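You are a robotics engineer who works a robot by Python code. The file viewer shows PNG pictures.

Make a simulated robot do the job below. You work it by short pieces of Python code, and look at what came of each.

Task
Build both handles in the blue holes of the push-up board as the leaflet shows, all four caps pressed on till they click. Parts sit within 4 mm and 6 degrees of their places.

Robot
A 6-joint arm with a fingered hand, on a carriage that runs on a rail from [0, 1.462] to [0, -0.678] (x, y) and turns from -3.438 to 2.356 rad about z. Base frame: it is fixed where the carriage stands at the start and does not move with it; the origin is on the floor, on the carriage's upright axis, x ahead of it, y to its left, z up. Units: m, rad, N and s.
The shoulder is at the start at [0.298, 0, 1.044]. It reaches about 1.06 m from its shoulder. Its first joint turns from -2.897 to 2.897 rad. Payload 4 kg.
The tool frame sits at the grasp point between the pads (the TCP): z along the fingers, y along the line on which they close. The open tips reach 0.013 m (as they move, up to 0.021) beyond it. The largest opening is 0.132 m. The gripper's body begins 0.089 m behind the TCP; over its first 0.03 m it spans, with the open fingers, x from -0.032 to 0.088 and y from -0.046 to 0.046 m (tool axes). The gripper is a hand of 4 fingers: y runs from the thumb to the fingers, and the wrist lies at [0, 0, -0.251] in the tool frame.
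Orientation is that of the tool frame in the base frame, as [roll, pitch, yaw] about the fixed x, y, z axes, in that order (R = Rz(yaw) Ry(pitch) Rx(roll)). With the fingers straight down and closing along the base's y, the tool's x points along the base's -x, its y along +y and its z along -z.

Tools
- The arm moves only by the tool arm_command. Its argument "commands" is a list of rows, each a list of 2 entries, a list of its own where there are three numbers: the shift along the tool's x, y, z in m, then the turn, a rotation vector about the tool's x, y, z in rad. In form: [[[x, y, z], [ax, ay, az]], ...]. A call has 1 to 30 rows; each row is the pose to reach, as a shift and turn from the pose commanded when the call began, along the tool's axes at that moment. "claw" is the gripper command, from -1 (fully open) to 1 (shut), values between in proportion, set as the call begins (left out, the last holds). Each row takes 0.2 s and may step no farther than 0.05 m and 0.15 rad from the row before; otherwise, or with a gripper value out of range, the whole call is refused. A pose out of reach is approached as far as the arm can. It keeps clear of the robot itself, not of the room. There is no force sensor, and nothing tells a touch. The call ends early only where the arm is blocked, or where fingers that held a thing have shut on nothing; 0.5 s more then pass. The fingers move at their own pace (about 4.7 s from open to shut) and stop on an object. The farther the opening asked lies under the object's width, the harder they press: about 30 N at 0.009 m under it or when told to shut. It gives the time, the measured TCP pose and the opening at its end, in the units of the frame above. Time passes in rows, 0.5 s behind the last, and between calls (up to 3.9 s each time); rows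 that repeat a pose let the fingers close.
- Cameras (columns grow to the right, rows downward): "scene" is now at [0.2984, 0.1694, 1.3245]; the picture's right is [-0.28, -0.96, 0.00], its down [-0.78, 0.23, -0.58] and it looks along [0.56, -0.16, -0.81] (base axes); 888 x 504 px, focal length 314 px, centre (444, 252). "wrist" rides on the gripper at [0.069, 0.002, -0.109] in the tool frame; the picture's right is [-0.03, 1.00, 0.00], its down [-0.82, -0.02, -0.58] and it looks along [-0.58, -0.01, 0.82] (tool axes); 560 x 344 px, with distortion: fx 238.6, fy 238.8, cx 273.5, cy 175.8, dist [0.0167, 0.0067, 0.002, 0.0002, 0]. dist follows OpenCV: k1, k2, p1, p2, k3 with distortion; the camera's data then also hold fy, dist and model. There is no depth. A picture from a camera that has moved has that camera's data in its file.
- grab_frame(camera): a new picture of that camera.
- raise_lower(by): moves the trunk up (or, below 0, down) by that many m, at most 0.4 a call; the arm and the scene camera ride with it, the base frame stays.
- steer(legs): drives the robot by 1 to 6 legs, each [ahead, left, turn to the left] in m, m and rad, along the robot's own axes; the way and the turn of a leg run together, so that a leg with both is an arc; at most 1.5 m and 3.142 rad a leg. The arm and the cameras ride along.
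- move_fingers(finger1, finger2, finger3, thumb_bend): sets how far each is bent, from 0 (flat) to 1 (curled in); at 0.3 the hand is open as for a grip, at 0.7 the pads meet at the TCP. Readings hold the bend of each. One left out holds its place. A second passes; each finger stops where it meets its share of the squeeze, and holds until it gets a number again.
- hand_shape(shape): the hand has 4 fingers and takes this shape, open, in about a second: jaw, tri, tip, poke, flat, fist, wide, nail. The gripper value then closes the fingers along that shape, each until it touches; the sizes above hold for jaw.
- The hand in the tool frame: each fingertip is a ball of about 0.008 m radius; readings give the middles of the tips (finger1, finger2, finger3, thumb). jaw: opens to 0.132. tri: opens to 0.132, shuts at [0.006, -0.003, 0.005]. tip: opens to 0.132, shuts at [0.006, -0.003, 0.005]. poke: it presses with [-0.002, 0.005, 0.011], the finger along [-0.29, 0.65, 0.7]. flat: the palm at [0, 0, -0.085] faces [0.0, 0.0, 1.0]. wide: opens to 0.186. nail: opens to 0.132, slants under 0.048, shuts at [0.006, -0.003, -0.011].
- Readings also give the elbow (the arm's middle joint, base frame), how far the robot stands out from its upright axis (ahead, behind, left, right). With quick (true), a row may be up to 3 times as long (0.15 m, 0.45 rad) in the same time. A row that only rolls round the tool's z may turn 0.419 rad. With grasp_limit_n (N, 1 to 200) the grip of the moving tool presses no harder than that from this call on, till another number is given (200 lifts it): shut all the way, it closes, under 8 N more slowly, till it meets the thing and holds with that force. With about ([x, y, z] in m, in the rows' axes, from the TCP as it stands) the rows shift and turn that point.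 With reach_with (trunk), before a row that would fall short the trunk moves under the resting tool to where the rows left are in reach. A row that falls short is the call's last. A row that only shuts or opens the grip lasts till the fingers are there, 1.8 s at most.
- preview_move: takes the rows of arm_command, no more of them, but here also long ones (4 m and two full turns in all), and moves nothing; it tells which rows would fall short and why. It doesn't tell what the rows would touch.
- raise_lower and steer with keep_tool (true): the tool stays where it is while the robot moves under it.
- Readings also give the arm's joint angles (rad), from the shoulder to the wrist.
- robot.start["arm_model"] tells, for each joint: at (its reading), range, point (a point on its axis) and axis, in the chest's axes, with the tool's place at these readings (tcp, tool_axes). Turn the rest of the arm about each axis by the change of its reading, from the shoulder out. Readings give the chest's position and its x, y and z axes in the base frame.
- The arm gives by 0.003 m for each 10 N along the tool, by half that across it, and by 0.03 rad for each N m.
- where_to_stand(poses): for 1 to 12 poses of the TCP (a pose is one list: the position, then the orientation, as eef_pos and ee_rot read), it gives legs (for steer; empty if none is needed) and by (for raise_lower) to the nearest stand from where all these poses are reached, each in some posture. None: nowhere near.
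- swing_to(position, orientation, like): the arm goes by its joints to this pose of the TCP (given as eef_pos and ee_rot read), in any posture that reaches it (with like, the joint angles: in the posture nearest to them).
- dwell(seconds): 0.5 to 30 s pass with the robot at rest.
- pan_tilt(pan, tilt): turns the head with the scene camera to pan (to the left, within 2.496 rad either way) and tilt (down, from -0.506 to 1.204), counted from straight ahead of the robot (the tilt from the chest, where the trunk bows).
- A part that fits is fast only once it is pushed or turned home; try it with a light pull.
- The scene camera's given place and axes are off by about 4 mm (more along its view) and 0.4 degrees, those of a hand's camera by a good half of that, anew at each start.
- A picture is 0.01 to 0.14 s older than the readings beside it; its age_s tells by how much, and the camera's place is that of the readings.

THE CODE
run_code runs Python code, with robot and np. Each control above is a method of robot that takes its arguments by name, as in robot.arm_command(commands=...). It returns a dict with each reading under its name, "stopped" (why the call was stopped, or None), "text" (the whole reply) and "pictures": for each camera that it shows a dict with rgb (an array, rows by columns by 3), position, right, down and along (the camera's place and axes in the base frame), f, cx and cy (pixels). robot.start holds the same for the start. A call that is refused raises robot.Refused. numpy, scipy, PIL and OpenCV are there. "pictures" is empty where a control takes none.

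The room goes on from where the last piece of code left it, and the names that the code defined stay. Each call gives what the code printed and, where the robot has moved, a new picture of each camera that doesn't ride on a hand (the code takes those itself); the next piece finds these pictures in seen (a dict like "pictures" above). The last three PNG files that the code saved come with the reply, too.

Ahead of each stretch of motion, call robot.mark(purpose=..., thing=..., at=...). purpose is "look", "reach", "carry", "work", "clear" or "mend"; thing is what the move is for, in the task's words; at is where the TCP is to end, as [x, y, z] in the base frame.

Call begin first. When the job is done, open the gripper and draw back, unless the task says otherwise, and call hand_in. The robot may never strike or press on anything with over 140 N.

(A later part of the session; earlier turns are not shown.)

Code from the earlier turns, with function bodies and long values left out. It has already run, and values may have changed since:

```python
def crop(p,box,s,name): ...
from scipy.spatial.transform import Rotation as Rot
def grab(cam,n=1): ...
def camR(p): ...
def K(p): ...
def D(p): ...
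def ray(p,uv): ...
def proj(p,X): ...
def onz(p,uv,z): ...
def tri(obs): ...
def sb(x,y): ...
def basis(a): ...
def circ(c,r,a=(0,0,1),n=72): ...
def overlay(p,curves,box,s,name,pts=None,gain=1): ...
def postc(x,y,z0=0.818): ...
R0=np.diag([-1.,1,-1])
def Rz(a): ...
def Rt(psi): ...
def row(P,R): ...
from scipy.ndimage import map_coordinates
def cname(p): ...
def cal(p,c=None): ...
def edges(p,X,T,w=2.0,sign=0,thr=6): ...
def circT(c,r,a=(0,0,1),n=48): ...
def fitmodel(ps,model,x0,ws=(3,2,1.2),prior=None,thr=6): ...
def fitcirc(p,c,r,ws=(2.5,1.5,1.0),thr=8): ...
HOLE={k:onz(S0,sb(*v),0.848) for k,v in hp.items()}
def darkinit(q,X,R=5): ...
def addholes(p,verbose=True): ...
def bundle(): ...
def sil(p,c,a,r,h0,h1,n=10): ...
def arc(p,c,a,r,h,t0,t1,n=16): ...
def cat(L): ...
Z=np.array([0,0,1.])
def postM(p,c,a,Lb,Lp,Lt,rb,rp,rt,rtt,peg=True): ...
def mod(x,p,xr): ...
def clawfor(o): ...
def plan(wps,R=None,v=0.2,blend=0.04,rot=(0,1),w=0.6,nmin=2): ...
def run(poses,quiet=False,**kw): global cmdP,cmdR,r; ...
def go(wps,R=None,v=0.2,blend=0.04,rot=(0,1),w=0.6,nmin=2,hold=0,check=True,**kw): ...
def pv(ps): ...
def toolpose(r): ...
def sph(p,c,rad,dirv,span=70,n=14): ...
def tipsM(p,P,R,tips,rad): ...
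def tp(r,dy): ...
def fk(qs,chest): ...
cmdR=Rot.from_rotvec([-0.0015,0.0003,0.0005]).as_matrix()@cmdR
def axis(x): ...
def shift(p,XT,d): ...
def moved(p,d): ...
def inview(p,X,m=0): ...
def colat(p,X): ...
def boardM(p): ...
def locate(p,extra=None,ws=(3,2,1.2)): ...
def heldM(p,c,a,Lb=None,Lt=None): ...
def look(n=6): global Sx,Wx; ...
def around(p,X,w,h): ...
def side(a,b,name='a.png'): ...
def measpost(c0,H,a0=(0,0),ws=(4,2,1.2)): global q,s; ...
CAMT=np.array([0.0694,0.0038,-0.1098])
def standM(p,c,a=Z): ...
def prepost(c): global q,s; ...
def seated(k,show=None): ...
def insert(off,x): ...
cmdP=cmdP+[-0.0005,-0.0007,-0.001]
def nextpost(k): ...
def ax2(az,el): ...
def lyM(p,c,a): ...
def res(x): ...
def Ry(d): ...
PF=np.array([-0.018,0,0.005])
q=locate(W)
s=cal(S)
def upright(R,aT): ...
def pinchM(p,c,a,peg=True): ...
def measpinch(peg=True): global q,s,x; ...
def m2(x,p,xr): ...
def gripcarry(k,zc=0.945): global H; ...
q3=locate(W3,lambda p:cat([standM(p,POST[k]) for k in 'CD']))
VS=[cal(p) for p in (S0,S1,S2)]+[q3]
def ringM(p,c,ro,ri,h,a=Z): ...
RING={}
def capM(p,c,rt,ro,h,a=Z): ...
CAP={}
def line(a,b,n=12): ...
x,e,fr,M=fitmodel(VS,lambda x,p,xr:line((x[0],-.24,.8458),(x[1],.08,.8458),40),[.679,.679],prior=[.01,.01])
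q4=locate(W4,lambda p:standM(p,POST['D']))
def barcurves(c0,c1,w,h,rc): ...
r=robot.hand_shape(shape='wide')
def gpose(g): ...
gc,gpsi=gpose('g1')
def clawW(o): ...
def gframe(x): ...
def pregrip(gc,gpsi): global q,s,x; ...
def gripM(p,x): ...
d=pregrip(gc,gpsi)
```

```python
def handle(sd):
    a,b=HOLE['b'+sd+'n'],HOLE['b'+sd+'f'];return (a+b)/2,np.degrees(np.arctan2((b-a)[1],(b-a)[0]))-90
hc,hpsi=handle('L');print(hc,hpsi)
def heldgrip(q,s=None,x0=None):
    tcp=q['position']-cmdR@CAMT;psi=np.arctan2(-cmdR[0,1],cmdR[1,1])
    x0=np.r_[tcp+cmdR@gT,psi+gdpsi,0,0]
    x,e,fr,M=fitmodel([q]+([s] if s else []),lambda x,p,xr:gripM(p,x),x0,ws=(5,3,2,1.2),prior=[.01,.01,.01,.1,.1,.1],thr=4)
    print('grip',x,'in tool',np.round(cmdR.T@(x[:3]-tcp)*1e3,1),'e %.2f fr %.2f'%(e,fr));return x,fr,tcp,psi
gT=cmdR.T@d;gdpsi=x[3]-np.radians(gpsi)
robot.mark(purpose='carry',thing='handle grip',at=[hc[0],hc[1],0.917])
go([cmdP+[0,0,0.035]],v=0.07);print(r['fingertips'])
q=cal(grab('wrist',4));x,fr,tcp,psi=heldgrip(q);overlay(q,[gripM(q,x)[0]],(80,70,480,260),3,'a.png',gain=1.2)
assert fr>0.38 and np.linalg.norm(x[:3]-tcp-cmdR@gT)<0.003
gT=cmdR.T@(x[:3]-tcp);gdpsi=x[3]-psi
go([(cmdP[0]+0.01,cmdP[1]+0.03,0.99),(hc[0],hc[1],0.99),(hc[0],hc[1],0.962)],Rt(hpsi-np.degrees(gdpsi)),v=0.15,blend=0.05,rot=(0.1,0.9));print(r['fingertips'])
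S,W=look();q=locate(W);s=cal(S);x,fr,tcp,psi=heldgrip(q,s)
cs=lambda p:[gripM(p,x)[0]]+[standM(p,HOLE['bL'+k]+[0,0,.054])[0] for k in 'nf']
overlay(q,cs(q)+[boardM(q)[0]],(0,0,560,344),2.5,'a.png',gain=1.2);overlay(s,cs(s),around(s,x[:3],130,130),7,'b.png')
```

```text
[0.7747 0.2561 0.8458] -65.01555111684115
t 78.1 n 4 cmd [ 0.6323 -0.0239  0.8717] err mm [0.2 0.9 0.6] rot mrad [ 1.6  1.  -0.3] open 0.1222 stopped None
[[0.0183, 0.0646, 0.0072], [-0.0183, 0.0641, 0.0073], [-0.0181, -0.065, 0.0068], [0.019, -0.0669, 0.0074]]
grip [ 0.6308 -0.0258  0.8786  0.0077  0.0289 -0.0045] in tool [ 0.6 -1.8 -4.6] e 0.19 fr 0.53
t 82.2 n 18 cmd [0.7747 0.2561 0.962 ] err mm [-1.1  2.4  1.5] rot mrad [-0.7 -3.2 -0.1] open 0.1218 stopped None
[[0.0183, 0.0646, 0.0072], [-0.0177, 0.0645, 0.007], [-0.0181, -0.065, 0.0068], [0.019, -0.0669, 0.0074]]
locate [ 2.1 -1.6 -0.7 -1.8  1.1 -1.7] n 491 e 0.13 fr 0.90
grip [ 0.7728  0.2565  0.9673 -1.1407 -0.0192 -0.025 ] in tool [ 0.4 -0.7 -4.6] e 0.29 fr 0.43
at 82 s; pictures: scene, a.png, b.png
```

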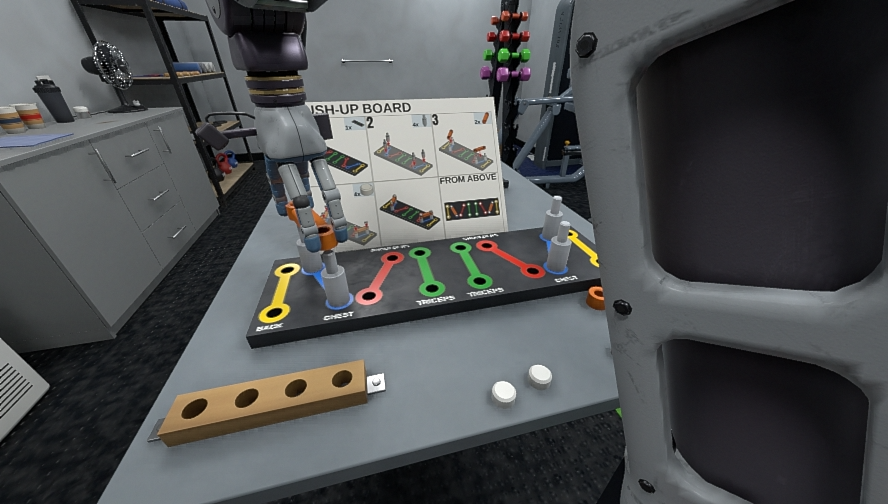

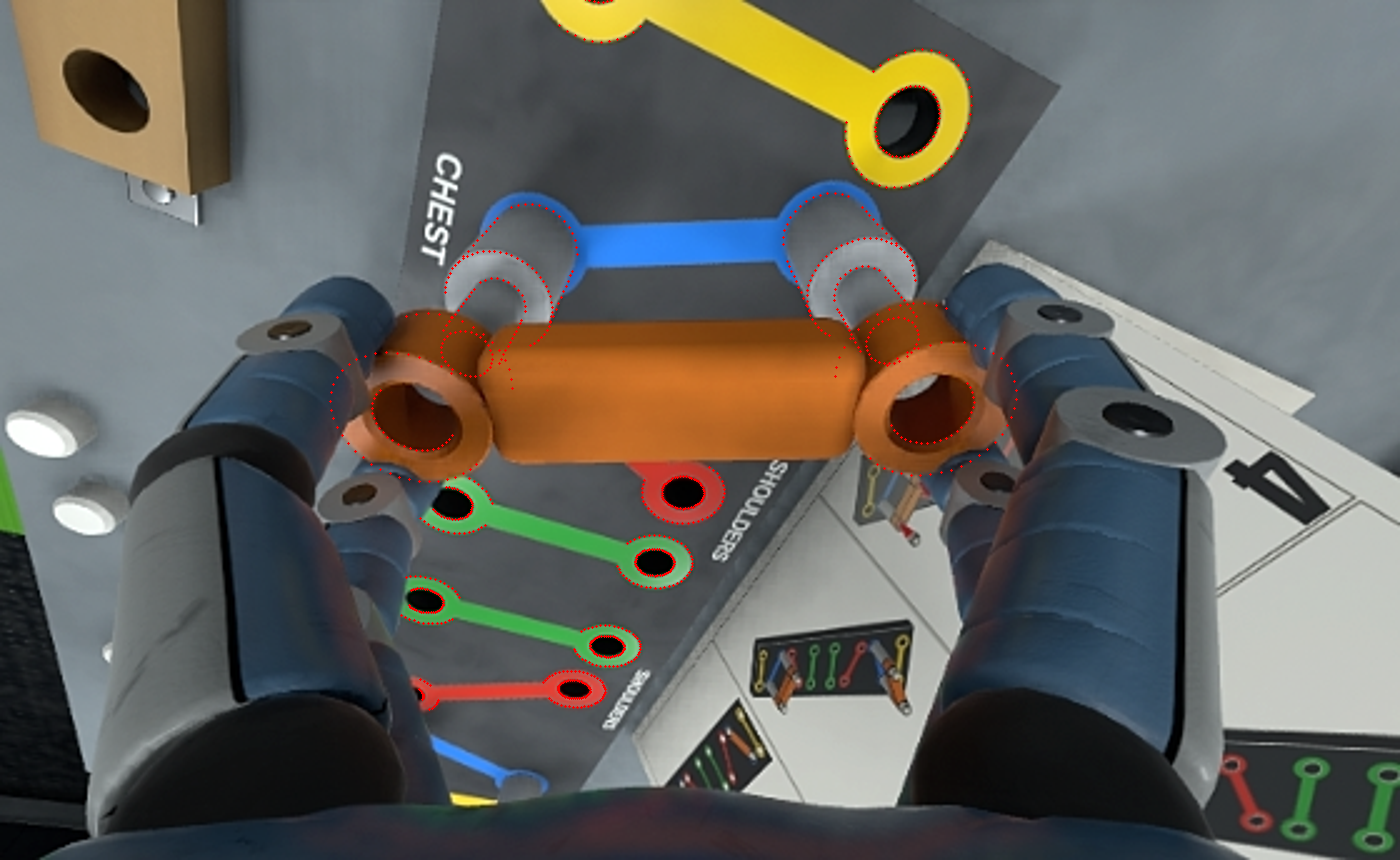

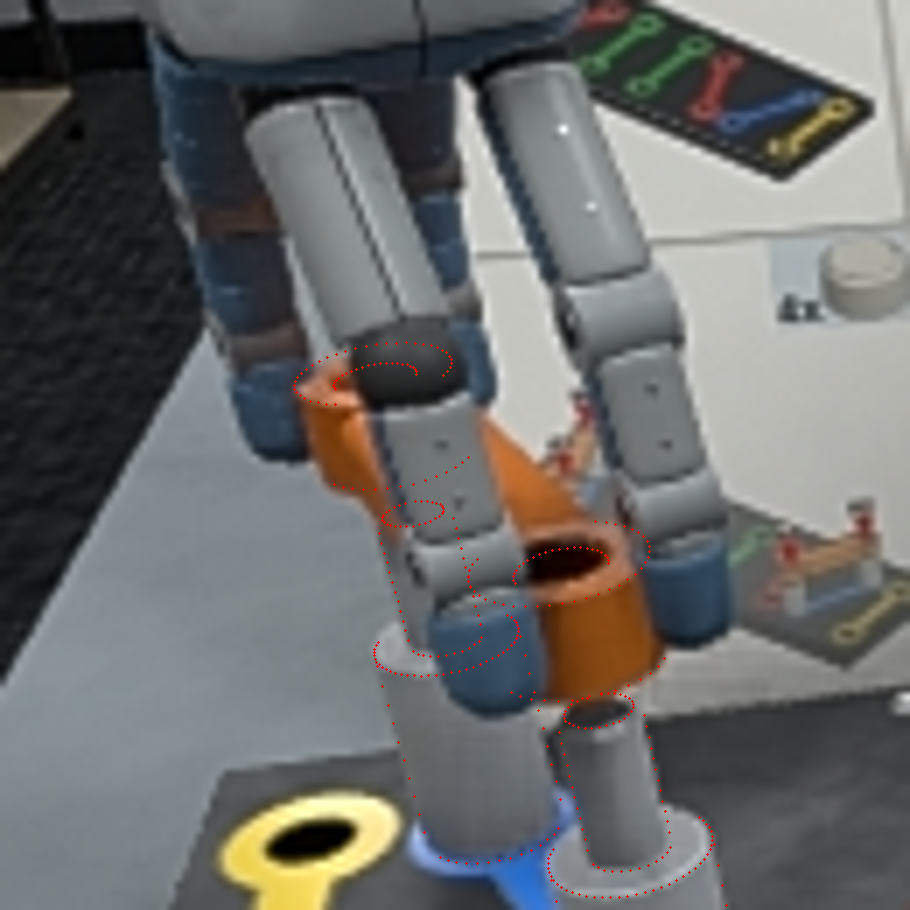

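```python
def isorange(c): return (c[:,0]>1.45*c[:,2])&(c[:,0]>40)
def gripmask(p,x):
    X,T=gripM(p,x);uv=proj(p,X);t=proj(p,X+1e-4*T)-uv;t/=np.linalg.norm(t,axis=1)[:,None];n=np.c_[t[:,1],-t[:,0]]
    f=lambda u:np.stack([map_coordinates(p['f32'][...,k],[u[:,1]-.5,u[:,0]-.5],order=1) for k in range(3)],-1)
    return isorange(f(uv+1.5*n))|isorange(f(uv-1.5*n))
def lowM(p,c,a): return cat([arc(p,c,a,.016,-.0005,-100,100,30),sil(p,c,a,.008,.002,.012,5),arc(p,c,a,.008,0,-70,70,12),arc(p,c,a,.016,-.0535,-70,70,14),sil(p,c,a,.016,-.05,-.003,10)])
def pinpos(k,ps):
    x,e,fr,M=fitmodel(ps,lambda x,p,xr:lowM(p,x[:3],axis(x[3:])),np.r_[HOLE[k]+[0,0,.054],0,0],ws=(2,1.2),prior=[.002,.002,.0003,.01,.01],thr=4)
    print(k,np.round((x[:3]-HOLE[k])*1e3,1),x[3:],'e %.2f fr %.2f'%(e,fr));return x[:3]+axis(x[3:])*.033
def gripoff(sd,x):
    for it in range(2):
        mk={cname(p):gripmask(p,x) for p in(q,s)}
        x,e,fr,M=fitmodel([q,s],lambda x,p,xr:tuple(a[mk[cname(p)]] for a in gripM(p,x)),x,ws=(2,1.2),prior=[.01,.01,.01,.1,.1,.1],thr=4)
    print(x,e,fr);R=gframe(x);pins=[pinpos('b'+sd+k,[q,s] if k=='n' else [q]) for k in 'nf']
    bs=sorted([x[:3]+R[:,1]*.055*sg-R[:,2]*.0205 for sg in(1,-1)],key=lambda b:b[0])
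    for b,p_ in zip(bs,pins):print('ring bottom - pin top',np.round((b-p_)*1e3,1))
    overlay(q,[gripM(q,x)[0][mk['wrist']]]+[lowM(q,p_-[0,0,.033],Z)[0] for p_ in pins],(120,60,420,210),5,'a.png',gain=1.2)
    return x,np.array(bs),np.array(pins)
x,bs,pins=gripoff('L',x)
```

```text
[ 0.7728  0.2564  0.9672 -1.1401 -0.0161 -0.0235] 0.23691899226588858 0.5473684210526316
bLn [-0.4  0.3 54.4] [ 0.0001 -0.0007] e 0.13 fr 0.87
bLf [ 0.3  0.4 54.2] [-0.0005  0.0002] e 0.12 fr 0.87
ring bottom - pin top [-1.1 -0.1 12.8]
ring bottom - pin top [-1.6 -0.7 14.6]
at 82 s; pictures: a.png
```

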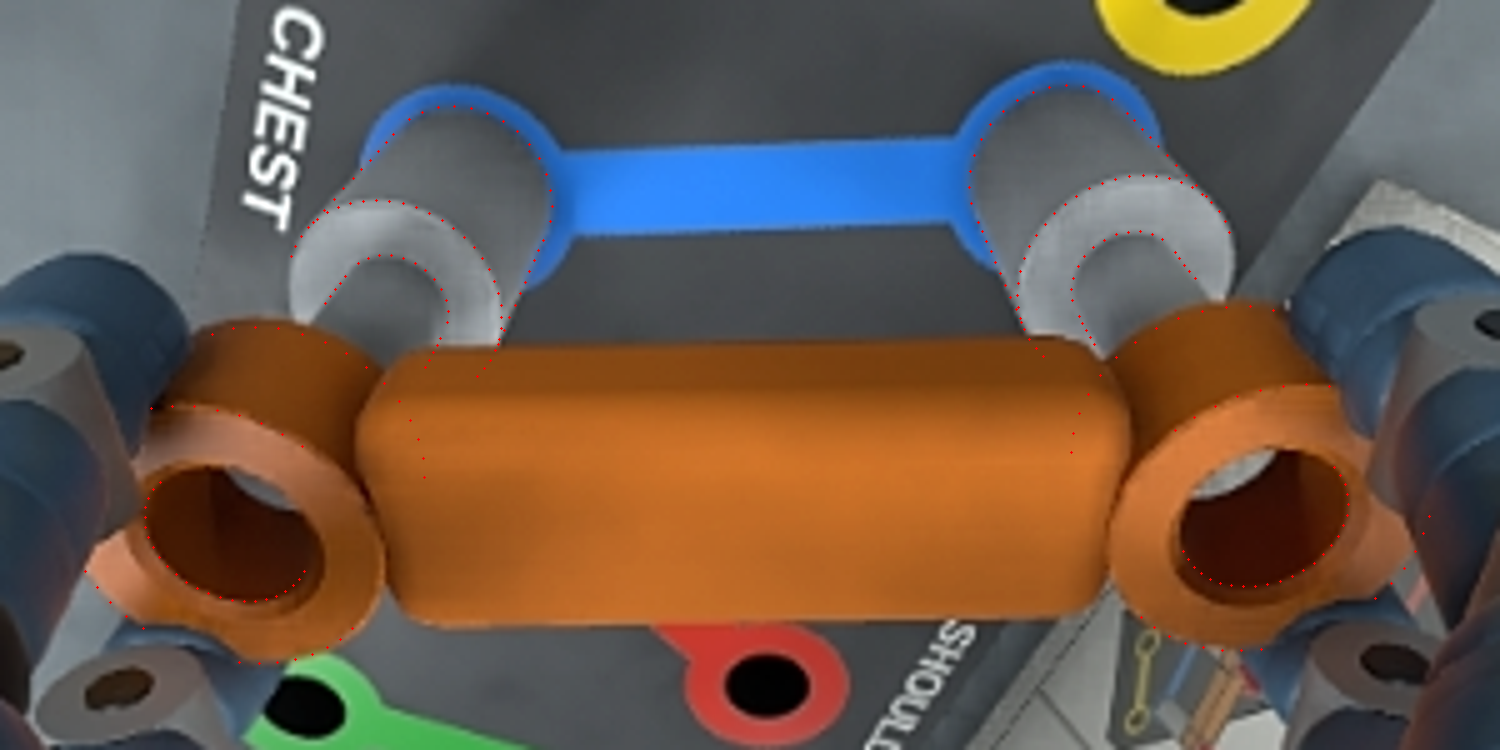

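```python
def setgrip(x,bs,pins):
    m=bs.mean(0);mT=cmdR.T@(m-cmdP);yaw=np.arctan2(*(pins[1]-pins[0])[1::-1])-np.arctan2(*(bs[1]-bs[0])[1::-1])
    Rn=Rot.from_rotvec([-0.5*x[4],-0.5*x[5],yaw]).as_matrix()@cmdR
    P1=pins.mean(0)+[0,0,.005]-Rn@mT
    go([P1,P1-[0,0,.0385]],Rn,v=0.03,blend=0.004,rot=(0,0.2));print(r['fingertips'])
setgrip(x,bs,pins)
S,W=look();q=locate(W);s=cal(S);x,fr,tcp,psi=heldgrip(q,s)
overlay(q,[gripM(q,x)[0]],(80,50,480,260),3,'a.png',gain=1.2);overlay(s,[],around(s,x[:3],130,130),7,'b.png')
```

```text
t 84.9 n 11 cmd [0.7763 0.2564 0.9148] err mm [0.5 1.1 3.5] rot mrad [-0.9 -3.4 -0.6] open 0.1217 stopped None
[[0.0183, 0.0646, 0.0072], [-0.0177, 0.0645, 0.007], [-0.0181, -0.065, 0.0068], [0.018, -0.0674, 0.0066]]
locate [ 0.8 -1.7 -0.  -1.   0.4 -0.5] n 397 e 0.15 fr 0.82
grip [ 0.7756  0.2564  0.9218 -1.1494  0.013   0.0103] in tool [ 0.2 -0.4 -4.1] e 0.36 fr 0.33
at 85 s; pictures: scene, a.png, b.png
```

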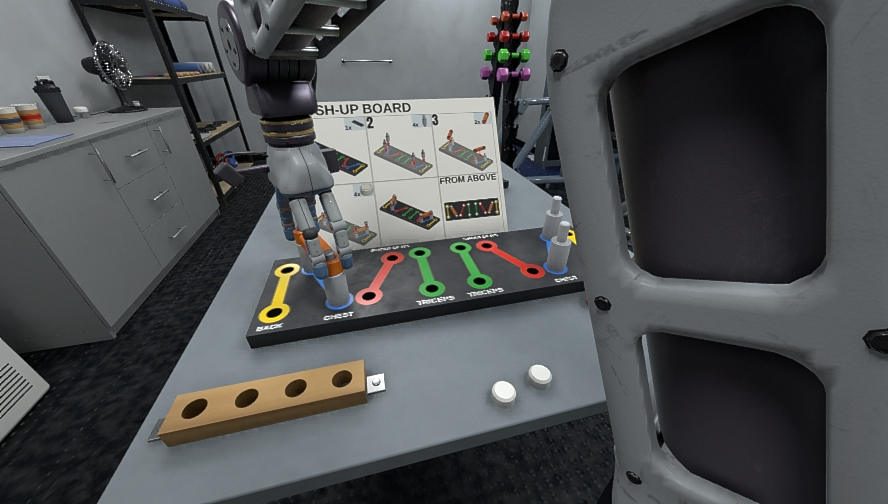

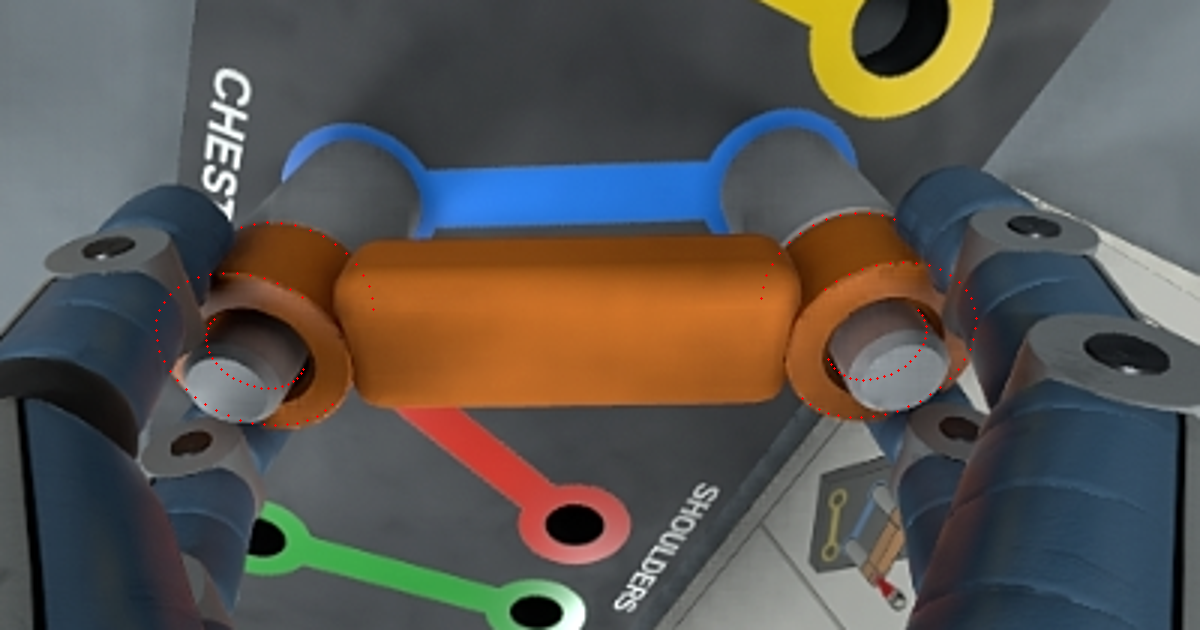

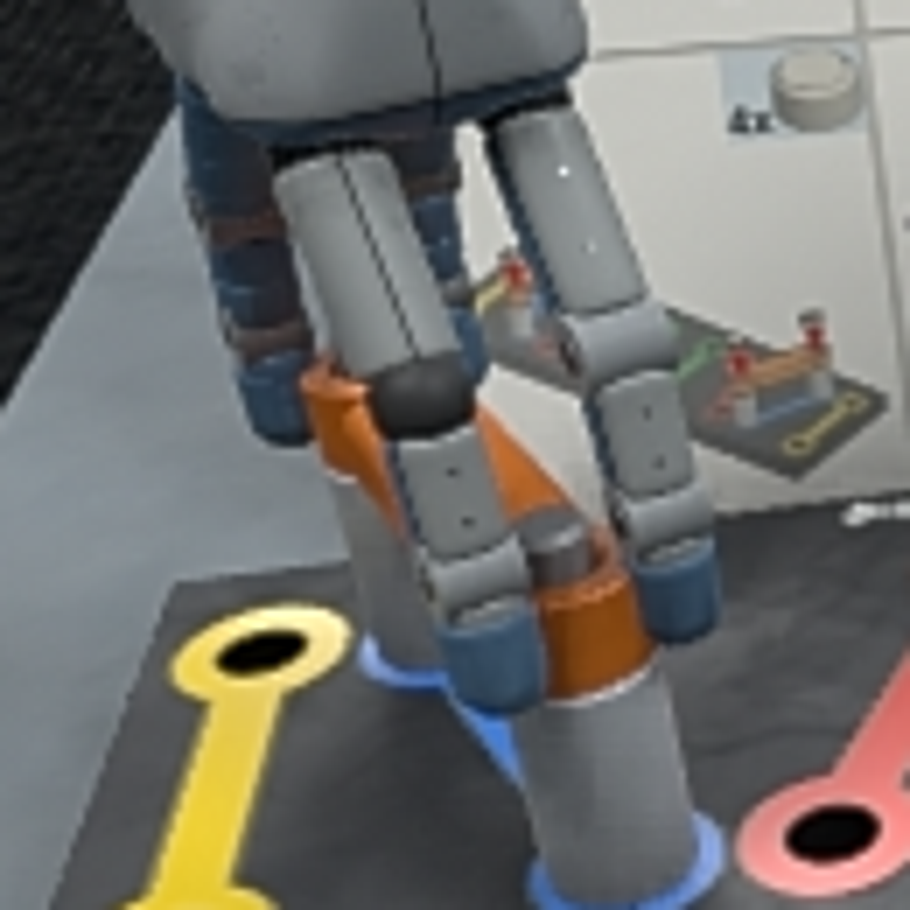

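```python
robot.mark(purpose='clear',thing='handle grip',at=[cmdP[0],cmdP[1],0.98])
run([(cmdP,cmdR)],claw=clawW(0.142));print(r['fingertips']);assert r['opening']>0.135
gc,gpsi=gpose('g2');print(gc,gpsi)
robot.mark(purpose='reach',thing='handle grip',at=[gc[0],gc[1],0.837])
go([(cmdP[0],cmdP[1],0.995),(gc[0]-0.002,gc[1]+0.01,0.985),(gc[0]-0.002,gc[1],0.872)],Rt(gpsi),v=0.2,blend=0.04,rot=(0.08,0.75))
d=pregrip(gc,gpsi);crop(Sx,(270,190,400,320),6,'b.png')
```

```text
t 86.5 n 1 cmd [0.7763 0.2564 0.9148] err mm [0.1 1.9 1.9] rot mrad [ 1.1  1.9 -2.5] open 0.1429 stopped None
[[0.0176, 0.0789, 0.0019], [-0.0176, 0.079, 0.002], [-0.0184, -0.0783, 0.0015], [0.0177, -0.0795, 0.0026]]
[ 0.6498 -0.2198  0.8409] 0.6176275165072488
t 91.1 n 21 cmd [ 0.6478 -0.2198  0.872 ] err mm [ 0.   2.  -1.1] rot mrad [6.6 1.1 1.8] open 0.1429 stopped None
locate [ 0.5  0.1 -0.9 -3.5 -1.  -0.3] n 218 e 0.18 fr 0.89
[ 0.6493 -0.22    0.8421  0.011 ] grip-tcp [  1.2  -0.6 -29.8] e 0.19 fr 0.71 tcp-cmd [ 0.3  0.4 -0.1]
at 91 s; pictures: scene, a.png, b.png
```

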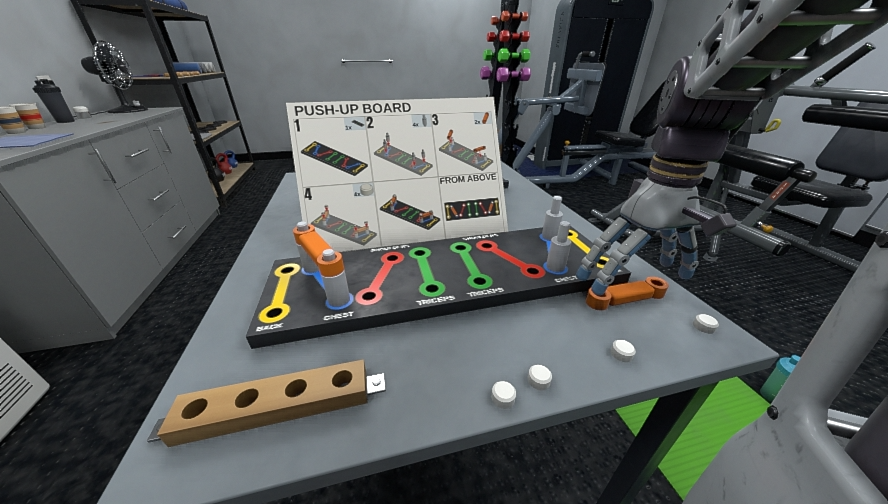

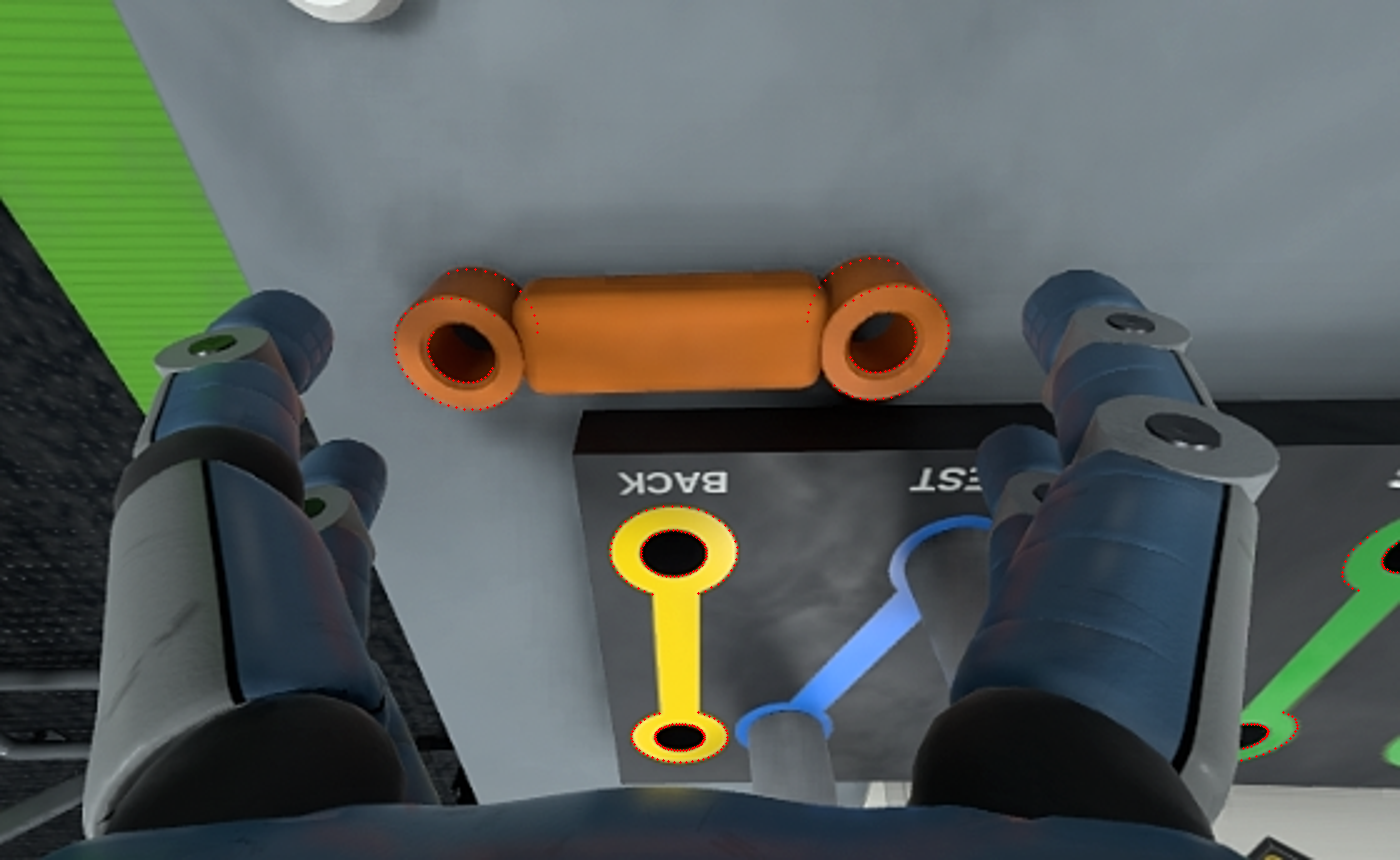

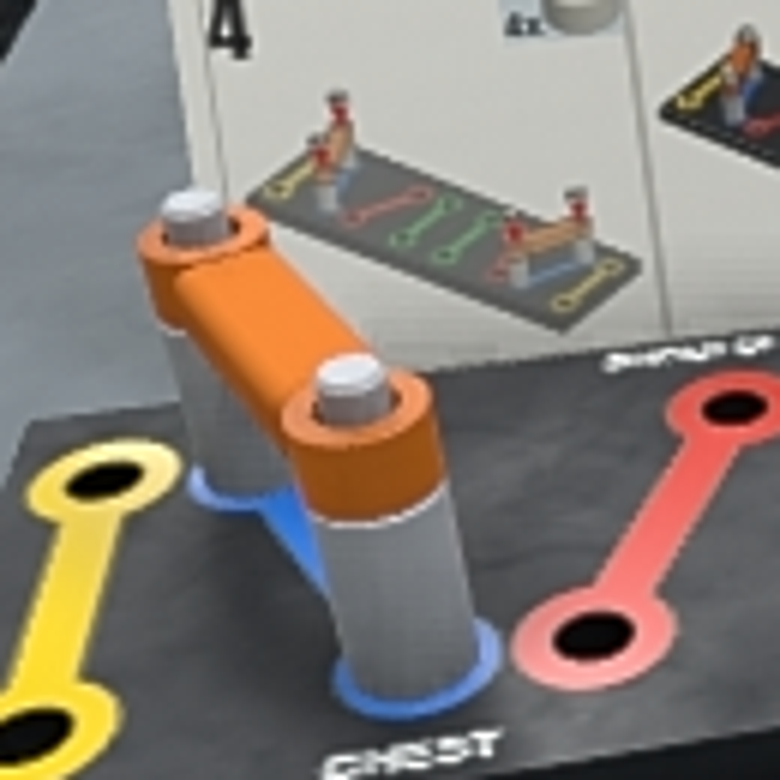

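```python
go([(cmdP[0]+0.0005,cmdP[1]-0.0004,0.837)],v=0.06)
run([(cmdP,cmdR)],claw=clawW(0.114),grasp_limit_n=15);print(r['fingertips'],r['bend']);assert r['opening']<0.127
d=pregrip(gc,gpsi)
hc,hpsi=handle('R');print(hc,hpsi)
gT=cmdR.T@d;gdpsi=x[3]-np.radians(gpsi)
robot.mark(purpose='carry',thing='handle grip',at=[hc[0],hc[1],0.917])
go([cmdP+[0,0,0.035]],v=0.07);print(r['fingertips'])
q=cal(grab('wrist',4));x,fr,tcp,psi=heldgrip(q);overlay(q,[gripM(q,x)[0]],(80,70,480,260),3,'a.png',gain=1.2)
assert fr>0.38 and np.linalg.norm(x[:3]-tcp-cmdR@gT)<0.003
gT=cmdR.T@(x[:3]-tcp);gdpsi=x[3]-psi
go([(cmdP[0],cmdP[1],0.99),(hc[0],hc[1],0.99),(hc[0],hc[1],0.962)],Rt(hpsi-np.degrees(gdpsi)),v=0.15,blend=0.04,rot=(0.22,0.95),w=0.7);print(r['fingertips'])
S,W=look();q=locate(W);s=cal(S);x,fr,tcp,psi=heldgrip(q,s)
x,bs,pins=gripoff('R',x)
overlay(s,[gripM(s,x)[0]],around(s,x[:3],130,130),7,'b.png')
```

```text
t 92.6 n 5 cmd [ 0.6483 -0.2202  0.837 ] err mm [ 0.8  1.4 -0.3] rot mrad [6.6 1.1 1.8] open 0.1429 stopped None
t 93.9 n 1 cmd [ 0.6483 -0.2202  0.837 ] err mm [1.  1.3 0.2] rot mrad [6.6 2.1 0.8] open 0.1212 stopped None
[[0.0184, 0.0655, 0.0068], [-0.0188, 0.0629, 0.007], [-0.0179, -0.0649, 0.0067], [0.0183, -0.0694, 0.006]] [0.36, 0.37, 0.35, 0.33]
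locate [-1.8  0.6  0.4 -2.4 -0.2 -4. ] n 186 e 0.21 fr 0.83
[ 0.6465 -0.2213  0.8427  0.0022] grip-tcp [-0.7 -1.2  4. ] e 0.18 fr 0.49 tcp-cmd [-1.   0.   1.8]
[ 0.7747 -0.154   0.8458] -115.03274618097376
t 95.2 n 4 cmd [ 0.6483 -0.2202  0.872 ] err mm [0.5 2.9 0.6] rot mrad [ 6.6  2.1 -1.2] open 0.1211 stopped None
[[0.0184, 0.0655, 0.0068], [-0.0188, 0.0629, 0.007], [-0.0179, -0.0649, 0.0067], [0.0201, -0.0674, 0.0072]]
grip [ 0.6475 -0.2222  0.877   0.026   0.0286 -0.0088] in tool [ 1.3 -1.1 -4.2] e 0.18 fr 0.51
t 101.3 n 28 cmd [ 0.7747 -0.154   0.962 ] err mm [-0.3  1.3  0.1] rot mrad [2.5 2.8 1.3] open 0.1212 stopped None
[[0.0184, 0.0655, 0.0068], [-0.0182, 0.0641, 0.0064], [-0.0179, -0.0649, 0.0067], [0.0173, -0.0681, 0.0067]]
locate [-0.  -1.9 -1.2  0.1  0.   0.1] n 84 e 0.09 fr 0.93
grip [ 0.7737 -0.1525  0.9662 -2.0174  0.0047 -0.0065] in tool [ 0.2 -0.9 -4.2] e 0.28 fr 0.43
[ 0.7735 -0.152   0.9664 -2.0086 -0.0198 -0.0056] 0.2516937286679667 0.572972972972973
bRn [-0.6  0.5 54.4] [-0.0029  0.0004] e 0.19 fr 0.83
bRf [ 0.5  0.4 54.1] [-0.001  -0.0005] e 0.08 fr 0.94
ring bottom - pin top [-0.4  1.1 12. ]
ring bottom - pin top [-1.5  1.1 13.8]
at 101 s; pictures: scene, a.png, b.png
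```

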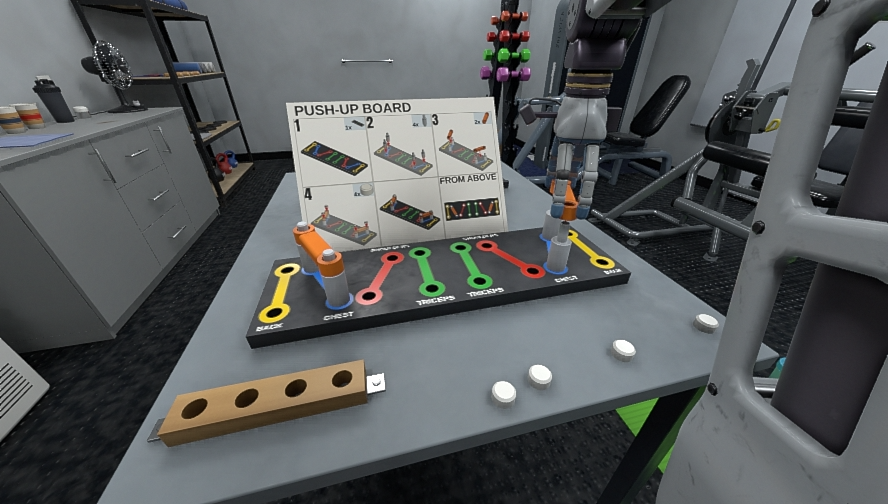

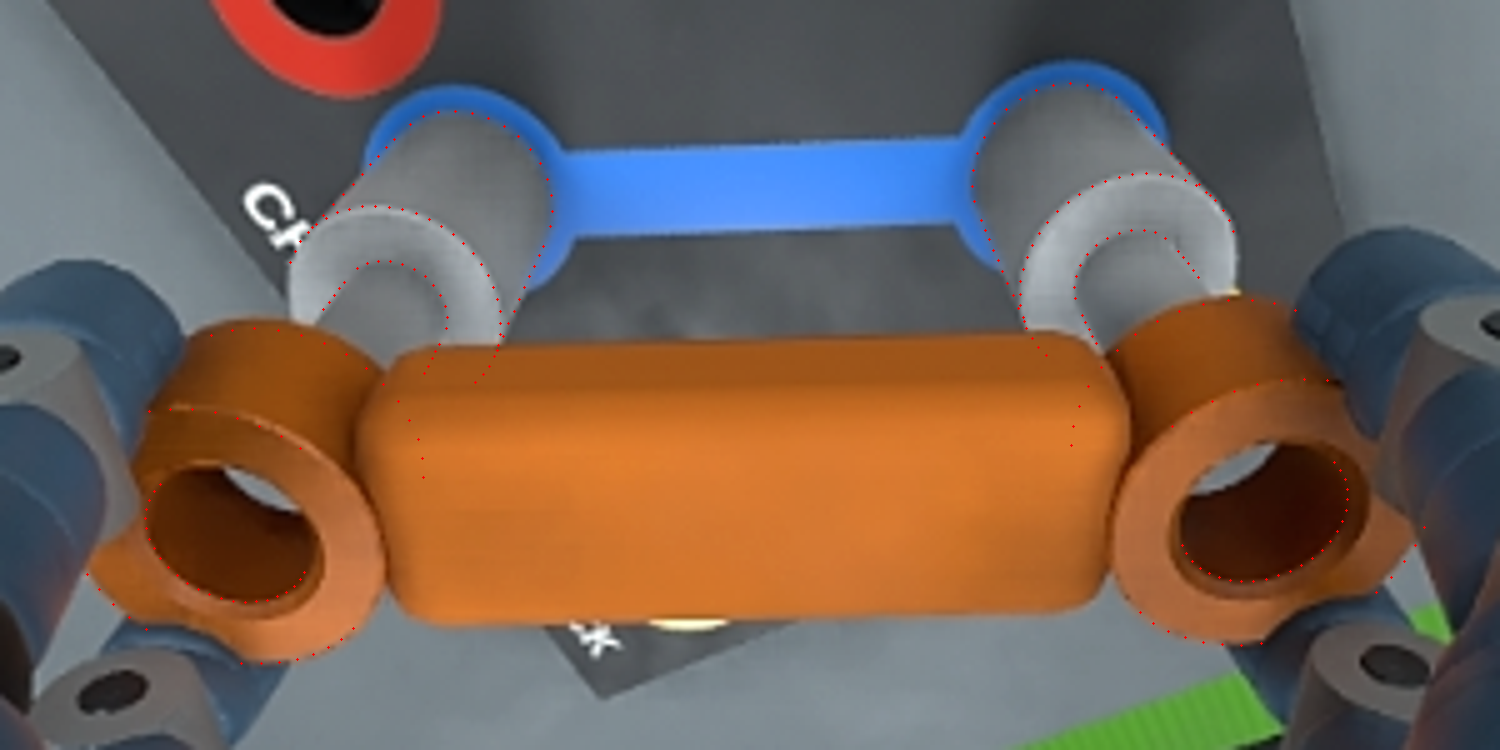

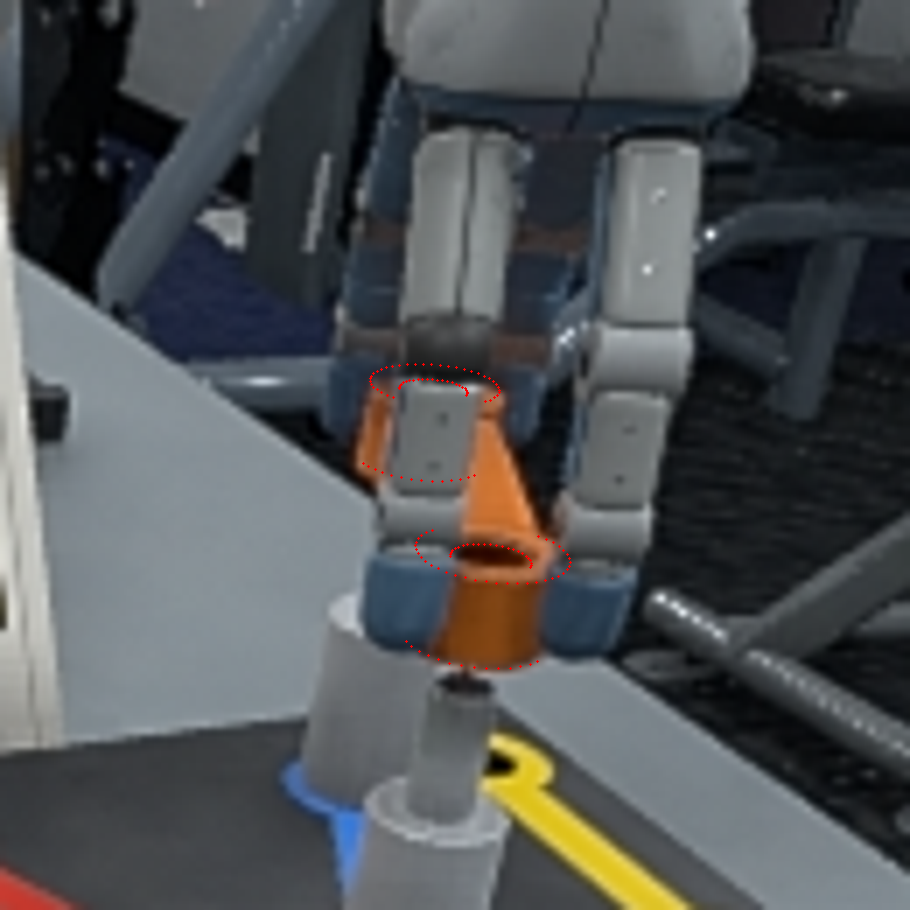

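```python
setgrip(x,bs,pins)
S,W=look();q=locate(W);s=cal(S);x,fr,tcp,psi=heldgrip(q,s)
overlay(q,[],(80,50,480,260),3,'a.png',gain=1.2);overlay(s,[],around(s,x[:3],130,130),7,'b.png')
```

```text
t 103.8 n 10 cmd [ 0.7757 -0.1552  0.9156] err mm [0.3 2.4 1.1] rot mrad [-4.3 -7.3 -2.2] open 0.1212 stopped None
[[0.0184, 0.0655, 0.0068], [-0.0182, 0.0641, 0.0064], [-0.0179, -0.0649, 0.0067], [0.0173, -0.0681, 0.0067]]
locate [-0.7 -1.5  0.7  0.2  0.3 -1.3] n 165 e 0.12 fr 0.93
grip [ 0.7744 -0.1523  0.9235 -2.0094  0.0038 -0.0265] in tool [ 1.2 -0.9 -5. ] e 0.34 fr 0.36
at 104 s; pictures: scene, a.png, b.png
```

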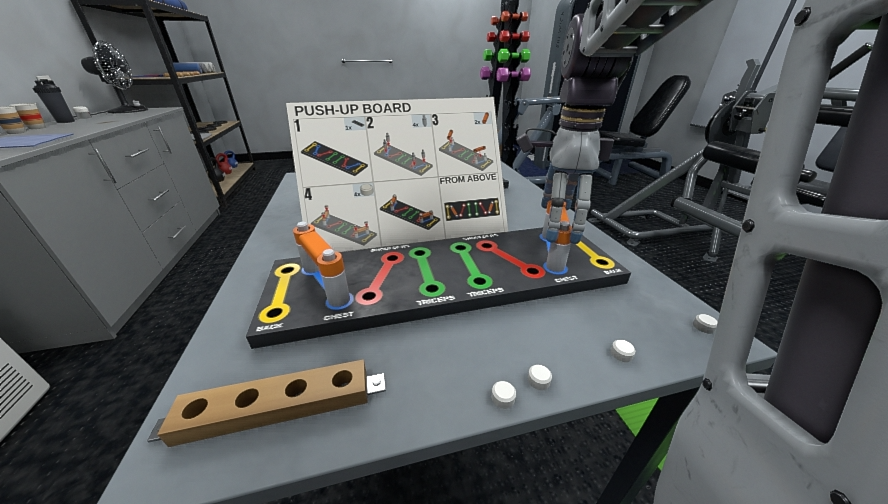

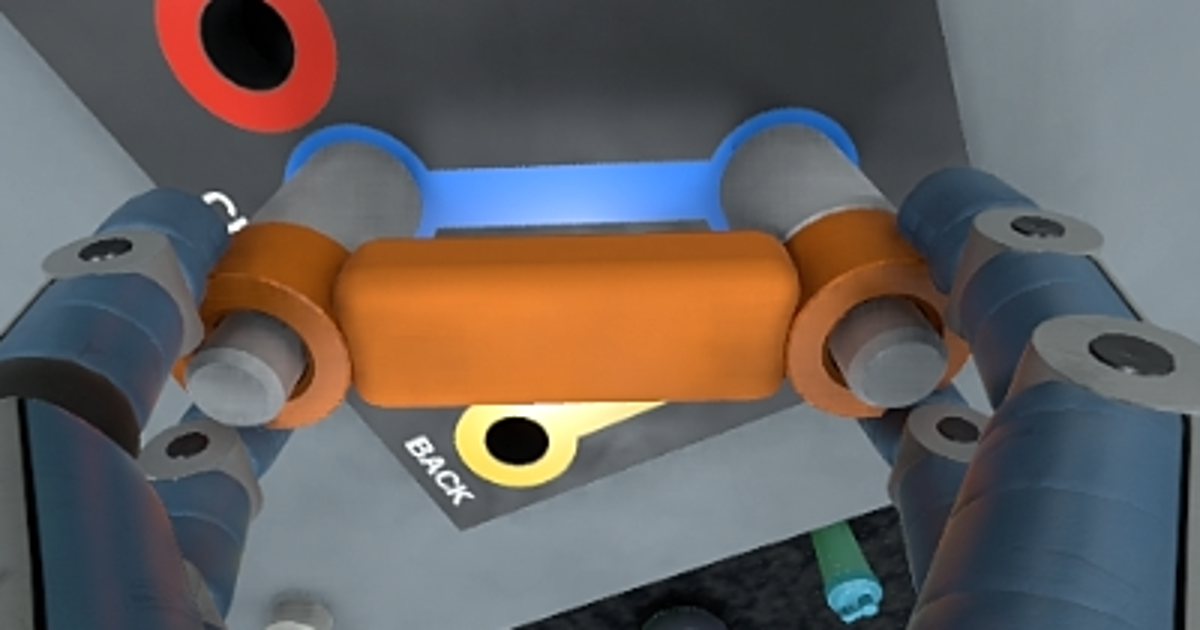

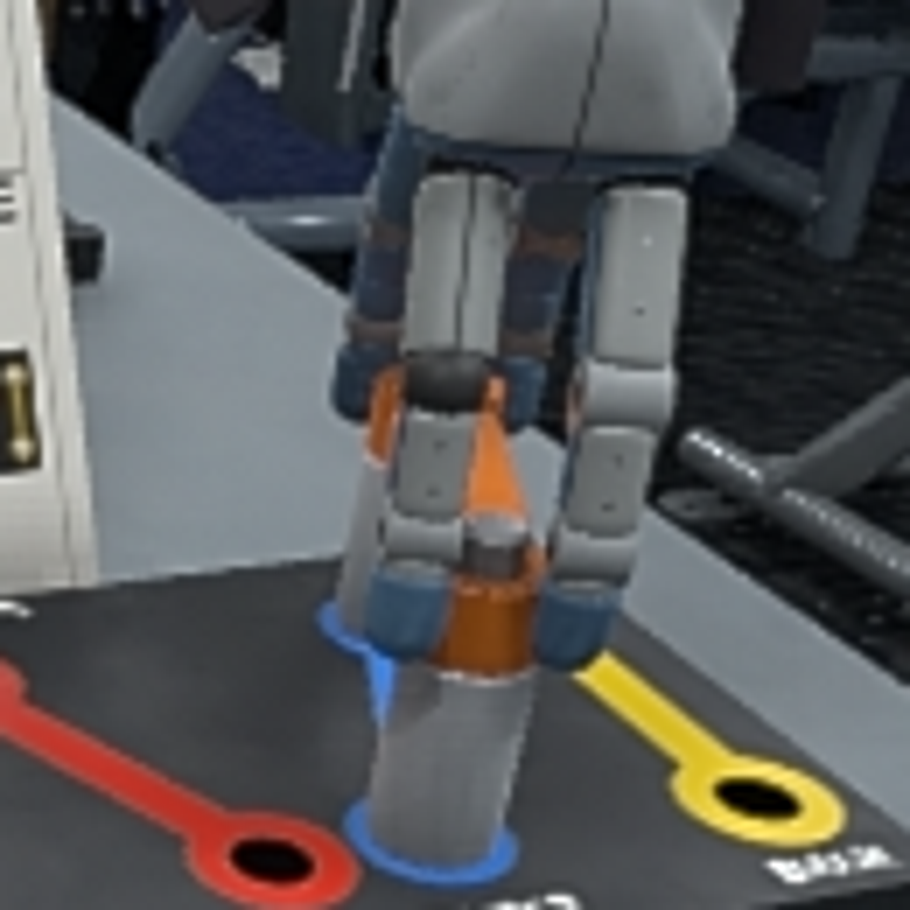

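```python
robot.mark(purpose='clear',thing='handle grip',at=[cmdP[0],cmdP[1],0.97])
r=robot.hand_shape(shape='jaw');print(r['fingertips']);assert min(abs(np.array(r['fingertips'])[:,1]))>0.0725
def Rc(psi): return Rz(np.radians(psi))@Ry(6)@R0
cp=CAP[4][:3].copy();Rk=Rc(-25)
G=np.r_[cp[:2],0.8295]-Rk@PF
robot.mark(purpose='reach',thing='cap',at=list(G))
go([(cmdP[0]-.0008,cmdP[1]+.0008,0.99),(G[0],G[1],0.95),G+[0,0,0.028]],Rk,v=0.16,blend=0.03,rot=(0.15,0.95),w=0.75)
CD=(.0111,.0137,.0146)
def precap(cp):
    global q,s,x
    S,W=look();q=cal(W);s=cal(S)
    x,e,fr,M=fitmodel([q],lambda x,p,xr:capM(p,x,*CD),cp,ws=(4,2,1.2),prior=[.01,.01,.001],thr=3)
    tcp=q['position']-cmdR@CAMT;d=x-(tcp+cmdR@PF);print(x,'cap top - pinch',np.round(d*1e3,1),'e %.2f fr %.2f'%(e,fr),'tcp-cmd',np.round((tcp-cmdP)*1e3,1))
    side(overlay(q,[capM(q,x,*CD)[0]],(170,75,380,260),4,None),overlay(s,[],around(s,cp,110,110),6,None));return d
d=precap(cp)
```

```text
[[0.018, 0.0741, 0.0057], [-0.0179, 0.0744, 0.005], [-0.0181, -0.0727, 0.0045], [0.0177, -0.0738, 0.0048]]
t 109.0 n 19 cmd [ 0.5506 -0.2784  0.8644] err mm [-0.7  1.6 -0.5] rot mrad [ 3.7  1.9 -1.5] open 0.1309 stopped None
[ 0.5653 -0.2842  0.8373] cap top - pinch [  0.4   0.9 -20.5] e 0.14 fr 0.80 tcp-cmd [-1.5  0.6  0.3]
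at 109 s; pictures: scene, a.png
```

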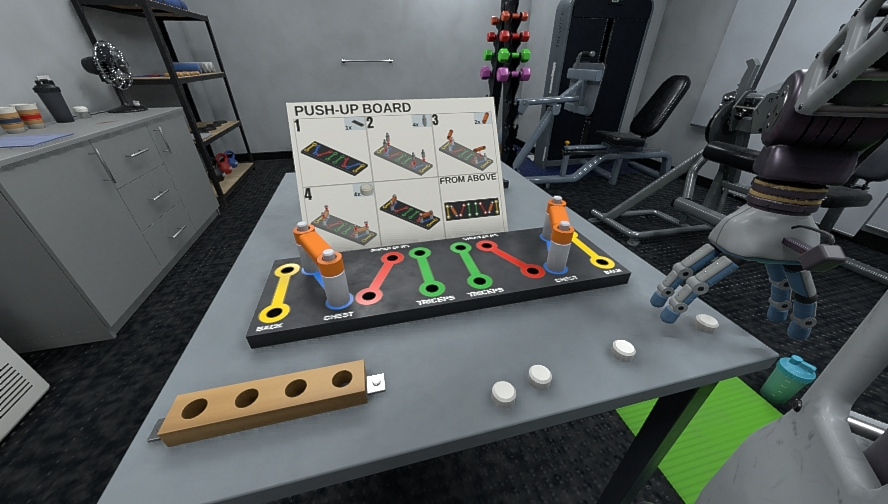

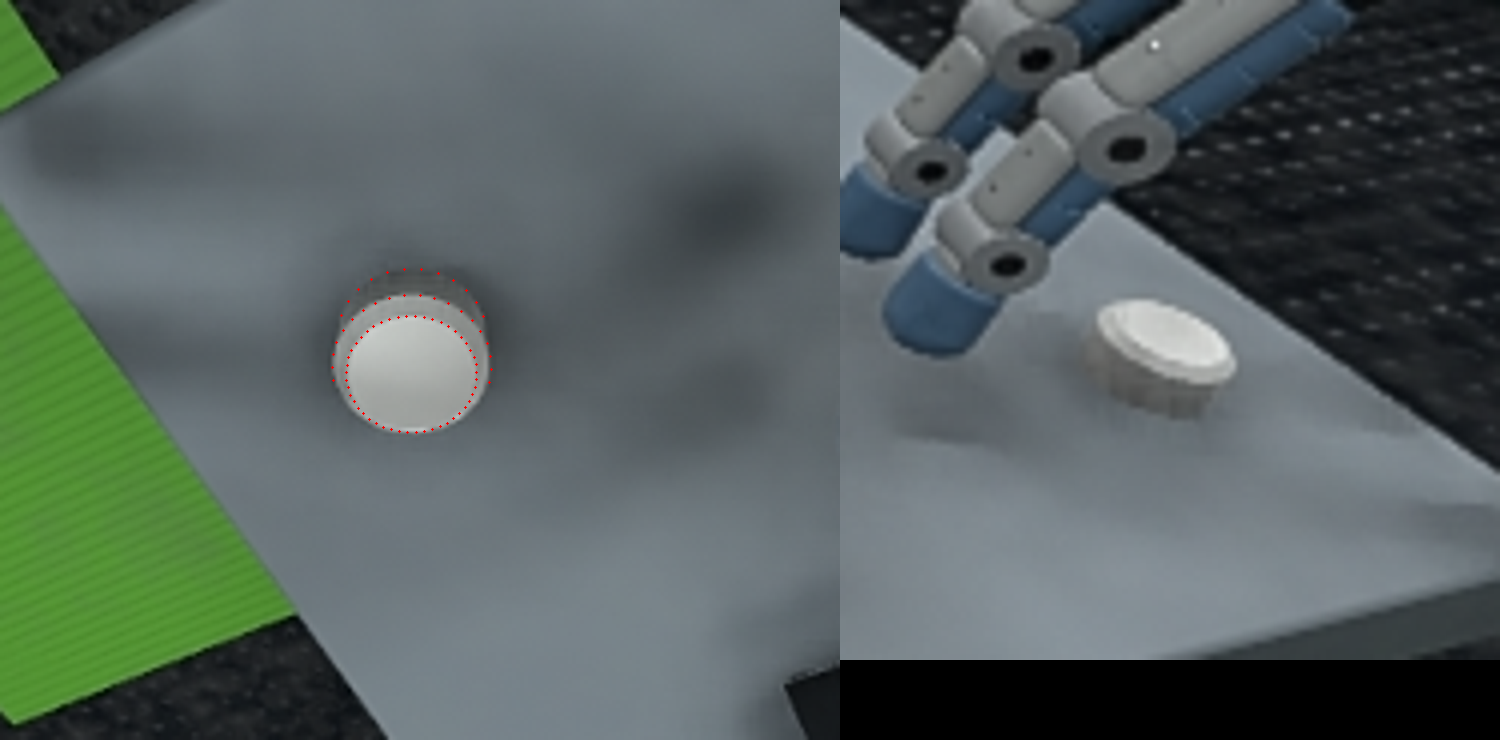

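```python
def capM2(p,c,rt,ro,h,ch,a=Z): return cat([circT(c,rt,a),arc(p,c,a,ro,-ch,-100,100,20),arc(p,c,a,ro,-h,-70,70,12)])
x,e,fr,M=fitmodel([q,s]+VS[:3],lambda x,p,xr:capM2(p,x[:3],*x[3:]),np.r_[cp,.0113,.0139,.0146,.0026],ws=(3,2,1.2),prior=[.01]*7,thr=3);print(x,e,fr)
for z in (.8344,.8355):
    x,e,fr,M=fitmodel([q],lambda x,p,xr:capM2(p,x[:3],*x[3:]),np.r_[cp[:2],z,.0113,.0139,.0146,.0026],ws=(3,2,1.2),prior=[.01,.01,1e-6]+[.01]*4,thr=3);print(x,e,fr)
    tcp=q['position']-cmdR@CAMT;print(np.round((x[:3]-(tcp+cmdR@PF))*1e3,1))
x,e,fr,M=fitmodel([q3,q4]+VS[:3],lambda x,p,xr:capM2(p,x[:3],*x[3:]),np.r_[CAP[2][:3],.0113,.0139,.0146,.0026],ws=(3,2,1.2),prior=[.01]*7,thr=3);print(x,e,fr)
```

```text
[ 0.5659 -0.2847  0.8352  0.0112  0.0136  0.0151  0.0031] 0.13855628487815735 0.8775
[ 0.5667 -0.2849  0.8344  0.0114  0.0138  0.0158  0.0038] 0.1401689193788212 0.8875
[  1.8   0.2 -23.4]
[ 0.5662 -0.2847  0.8355  0.0113  0.0137  0.0156  0.0038] 0.14022544181943408 0.8875
[  1.3   0.4 -22.3]
[ 0.543  -0.005   0.8346  0.0111  0.0135  0.0151  0.0032] 0.11660355736092043 0.835
at 109 s; pictures: none, as the robot has not moved
```

```python
CD=(.01125,.01365,.0153,.0035)
def capM(p,c,rt,ro,h,ch,a=Z): return capM2(p,c,rt,ro,h,ch,a)
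go([cmdP+[0.0014,0.0003,-0.0286]],v=0.012,claw=clawfor(0.038),nmin=13);print(r['fingertips'])
cp[2]=0.835
d=precap(cp)
```

```text
t 113.9 n 15 cmd [ 0.552  -0.2781  0.8358] err mm [1.  1.3 0.5] rot mrad [ 2.9  0.1 -1.5] open 0.0386 stopped None
[[0.0175, 0.0271, 0.0054], [-0.0177, 0.027, 0.0052], [-0.0174, -0.0261, 0.0052], [0.0185, -0.027, 0.0054]]
[ 0.5662 -0.2855  0.8351] cap top - pinch [-0.9 -0.7  4.1] e 0.13 fr 0.82 tcp-cmd [-0.6  0.6  2.1]
at 114 s; pictures: scene, a.png
```

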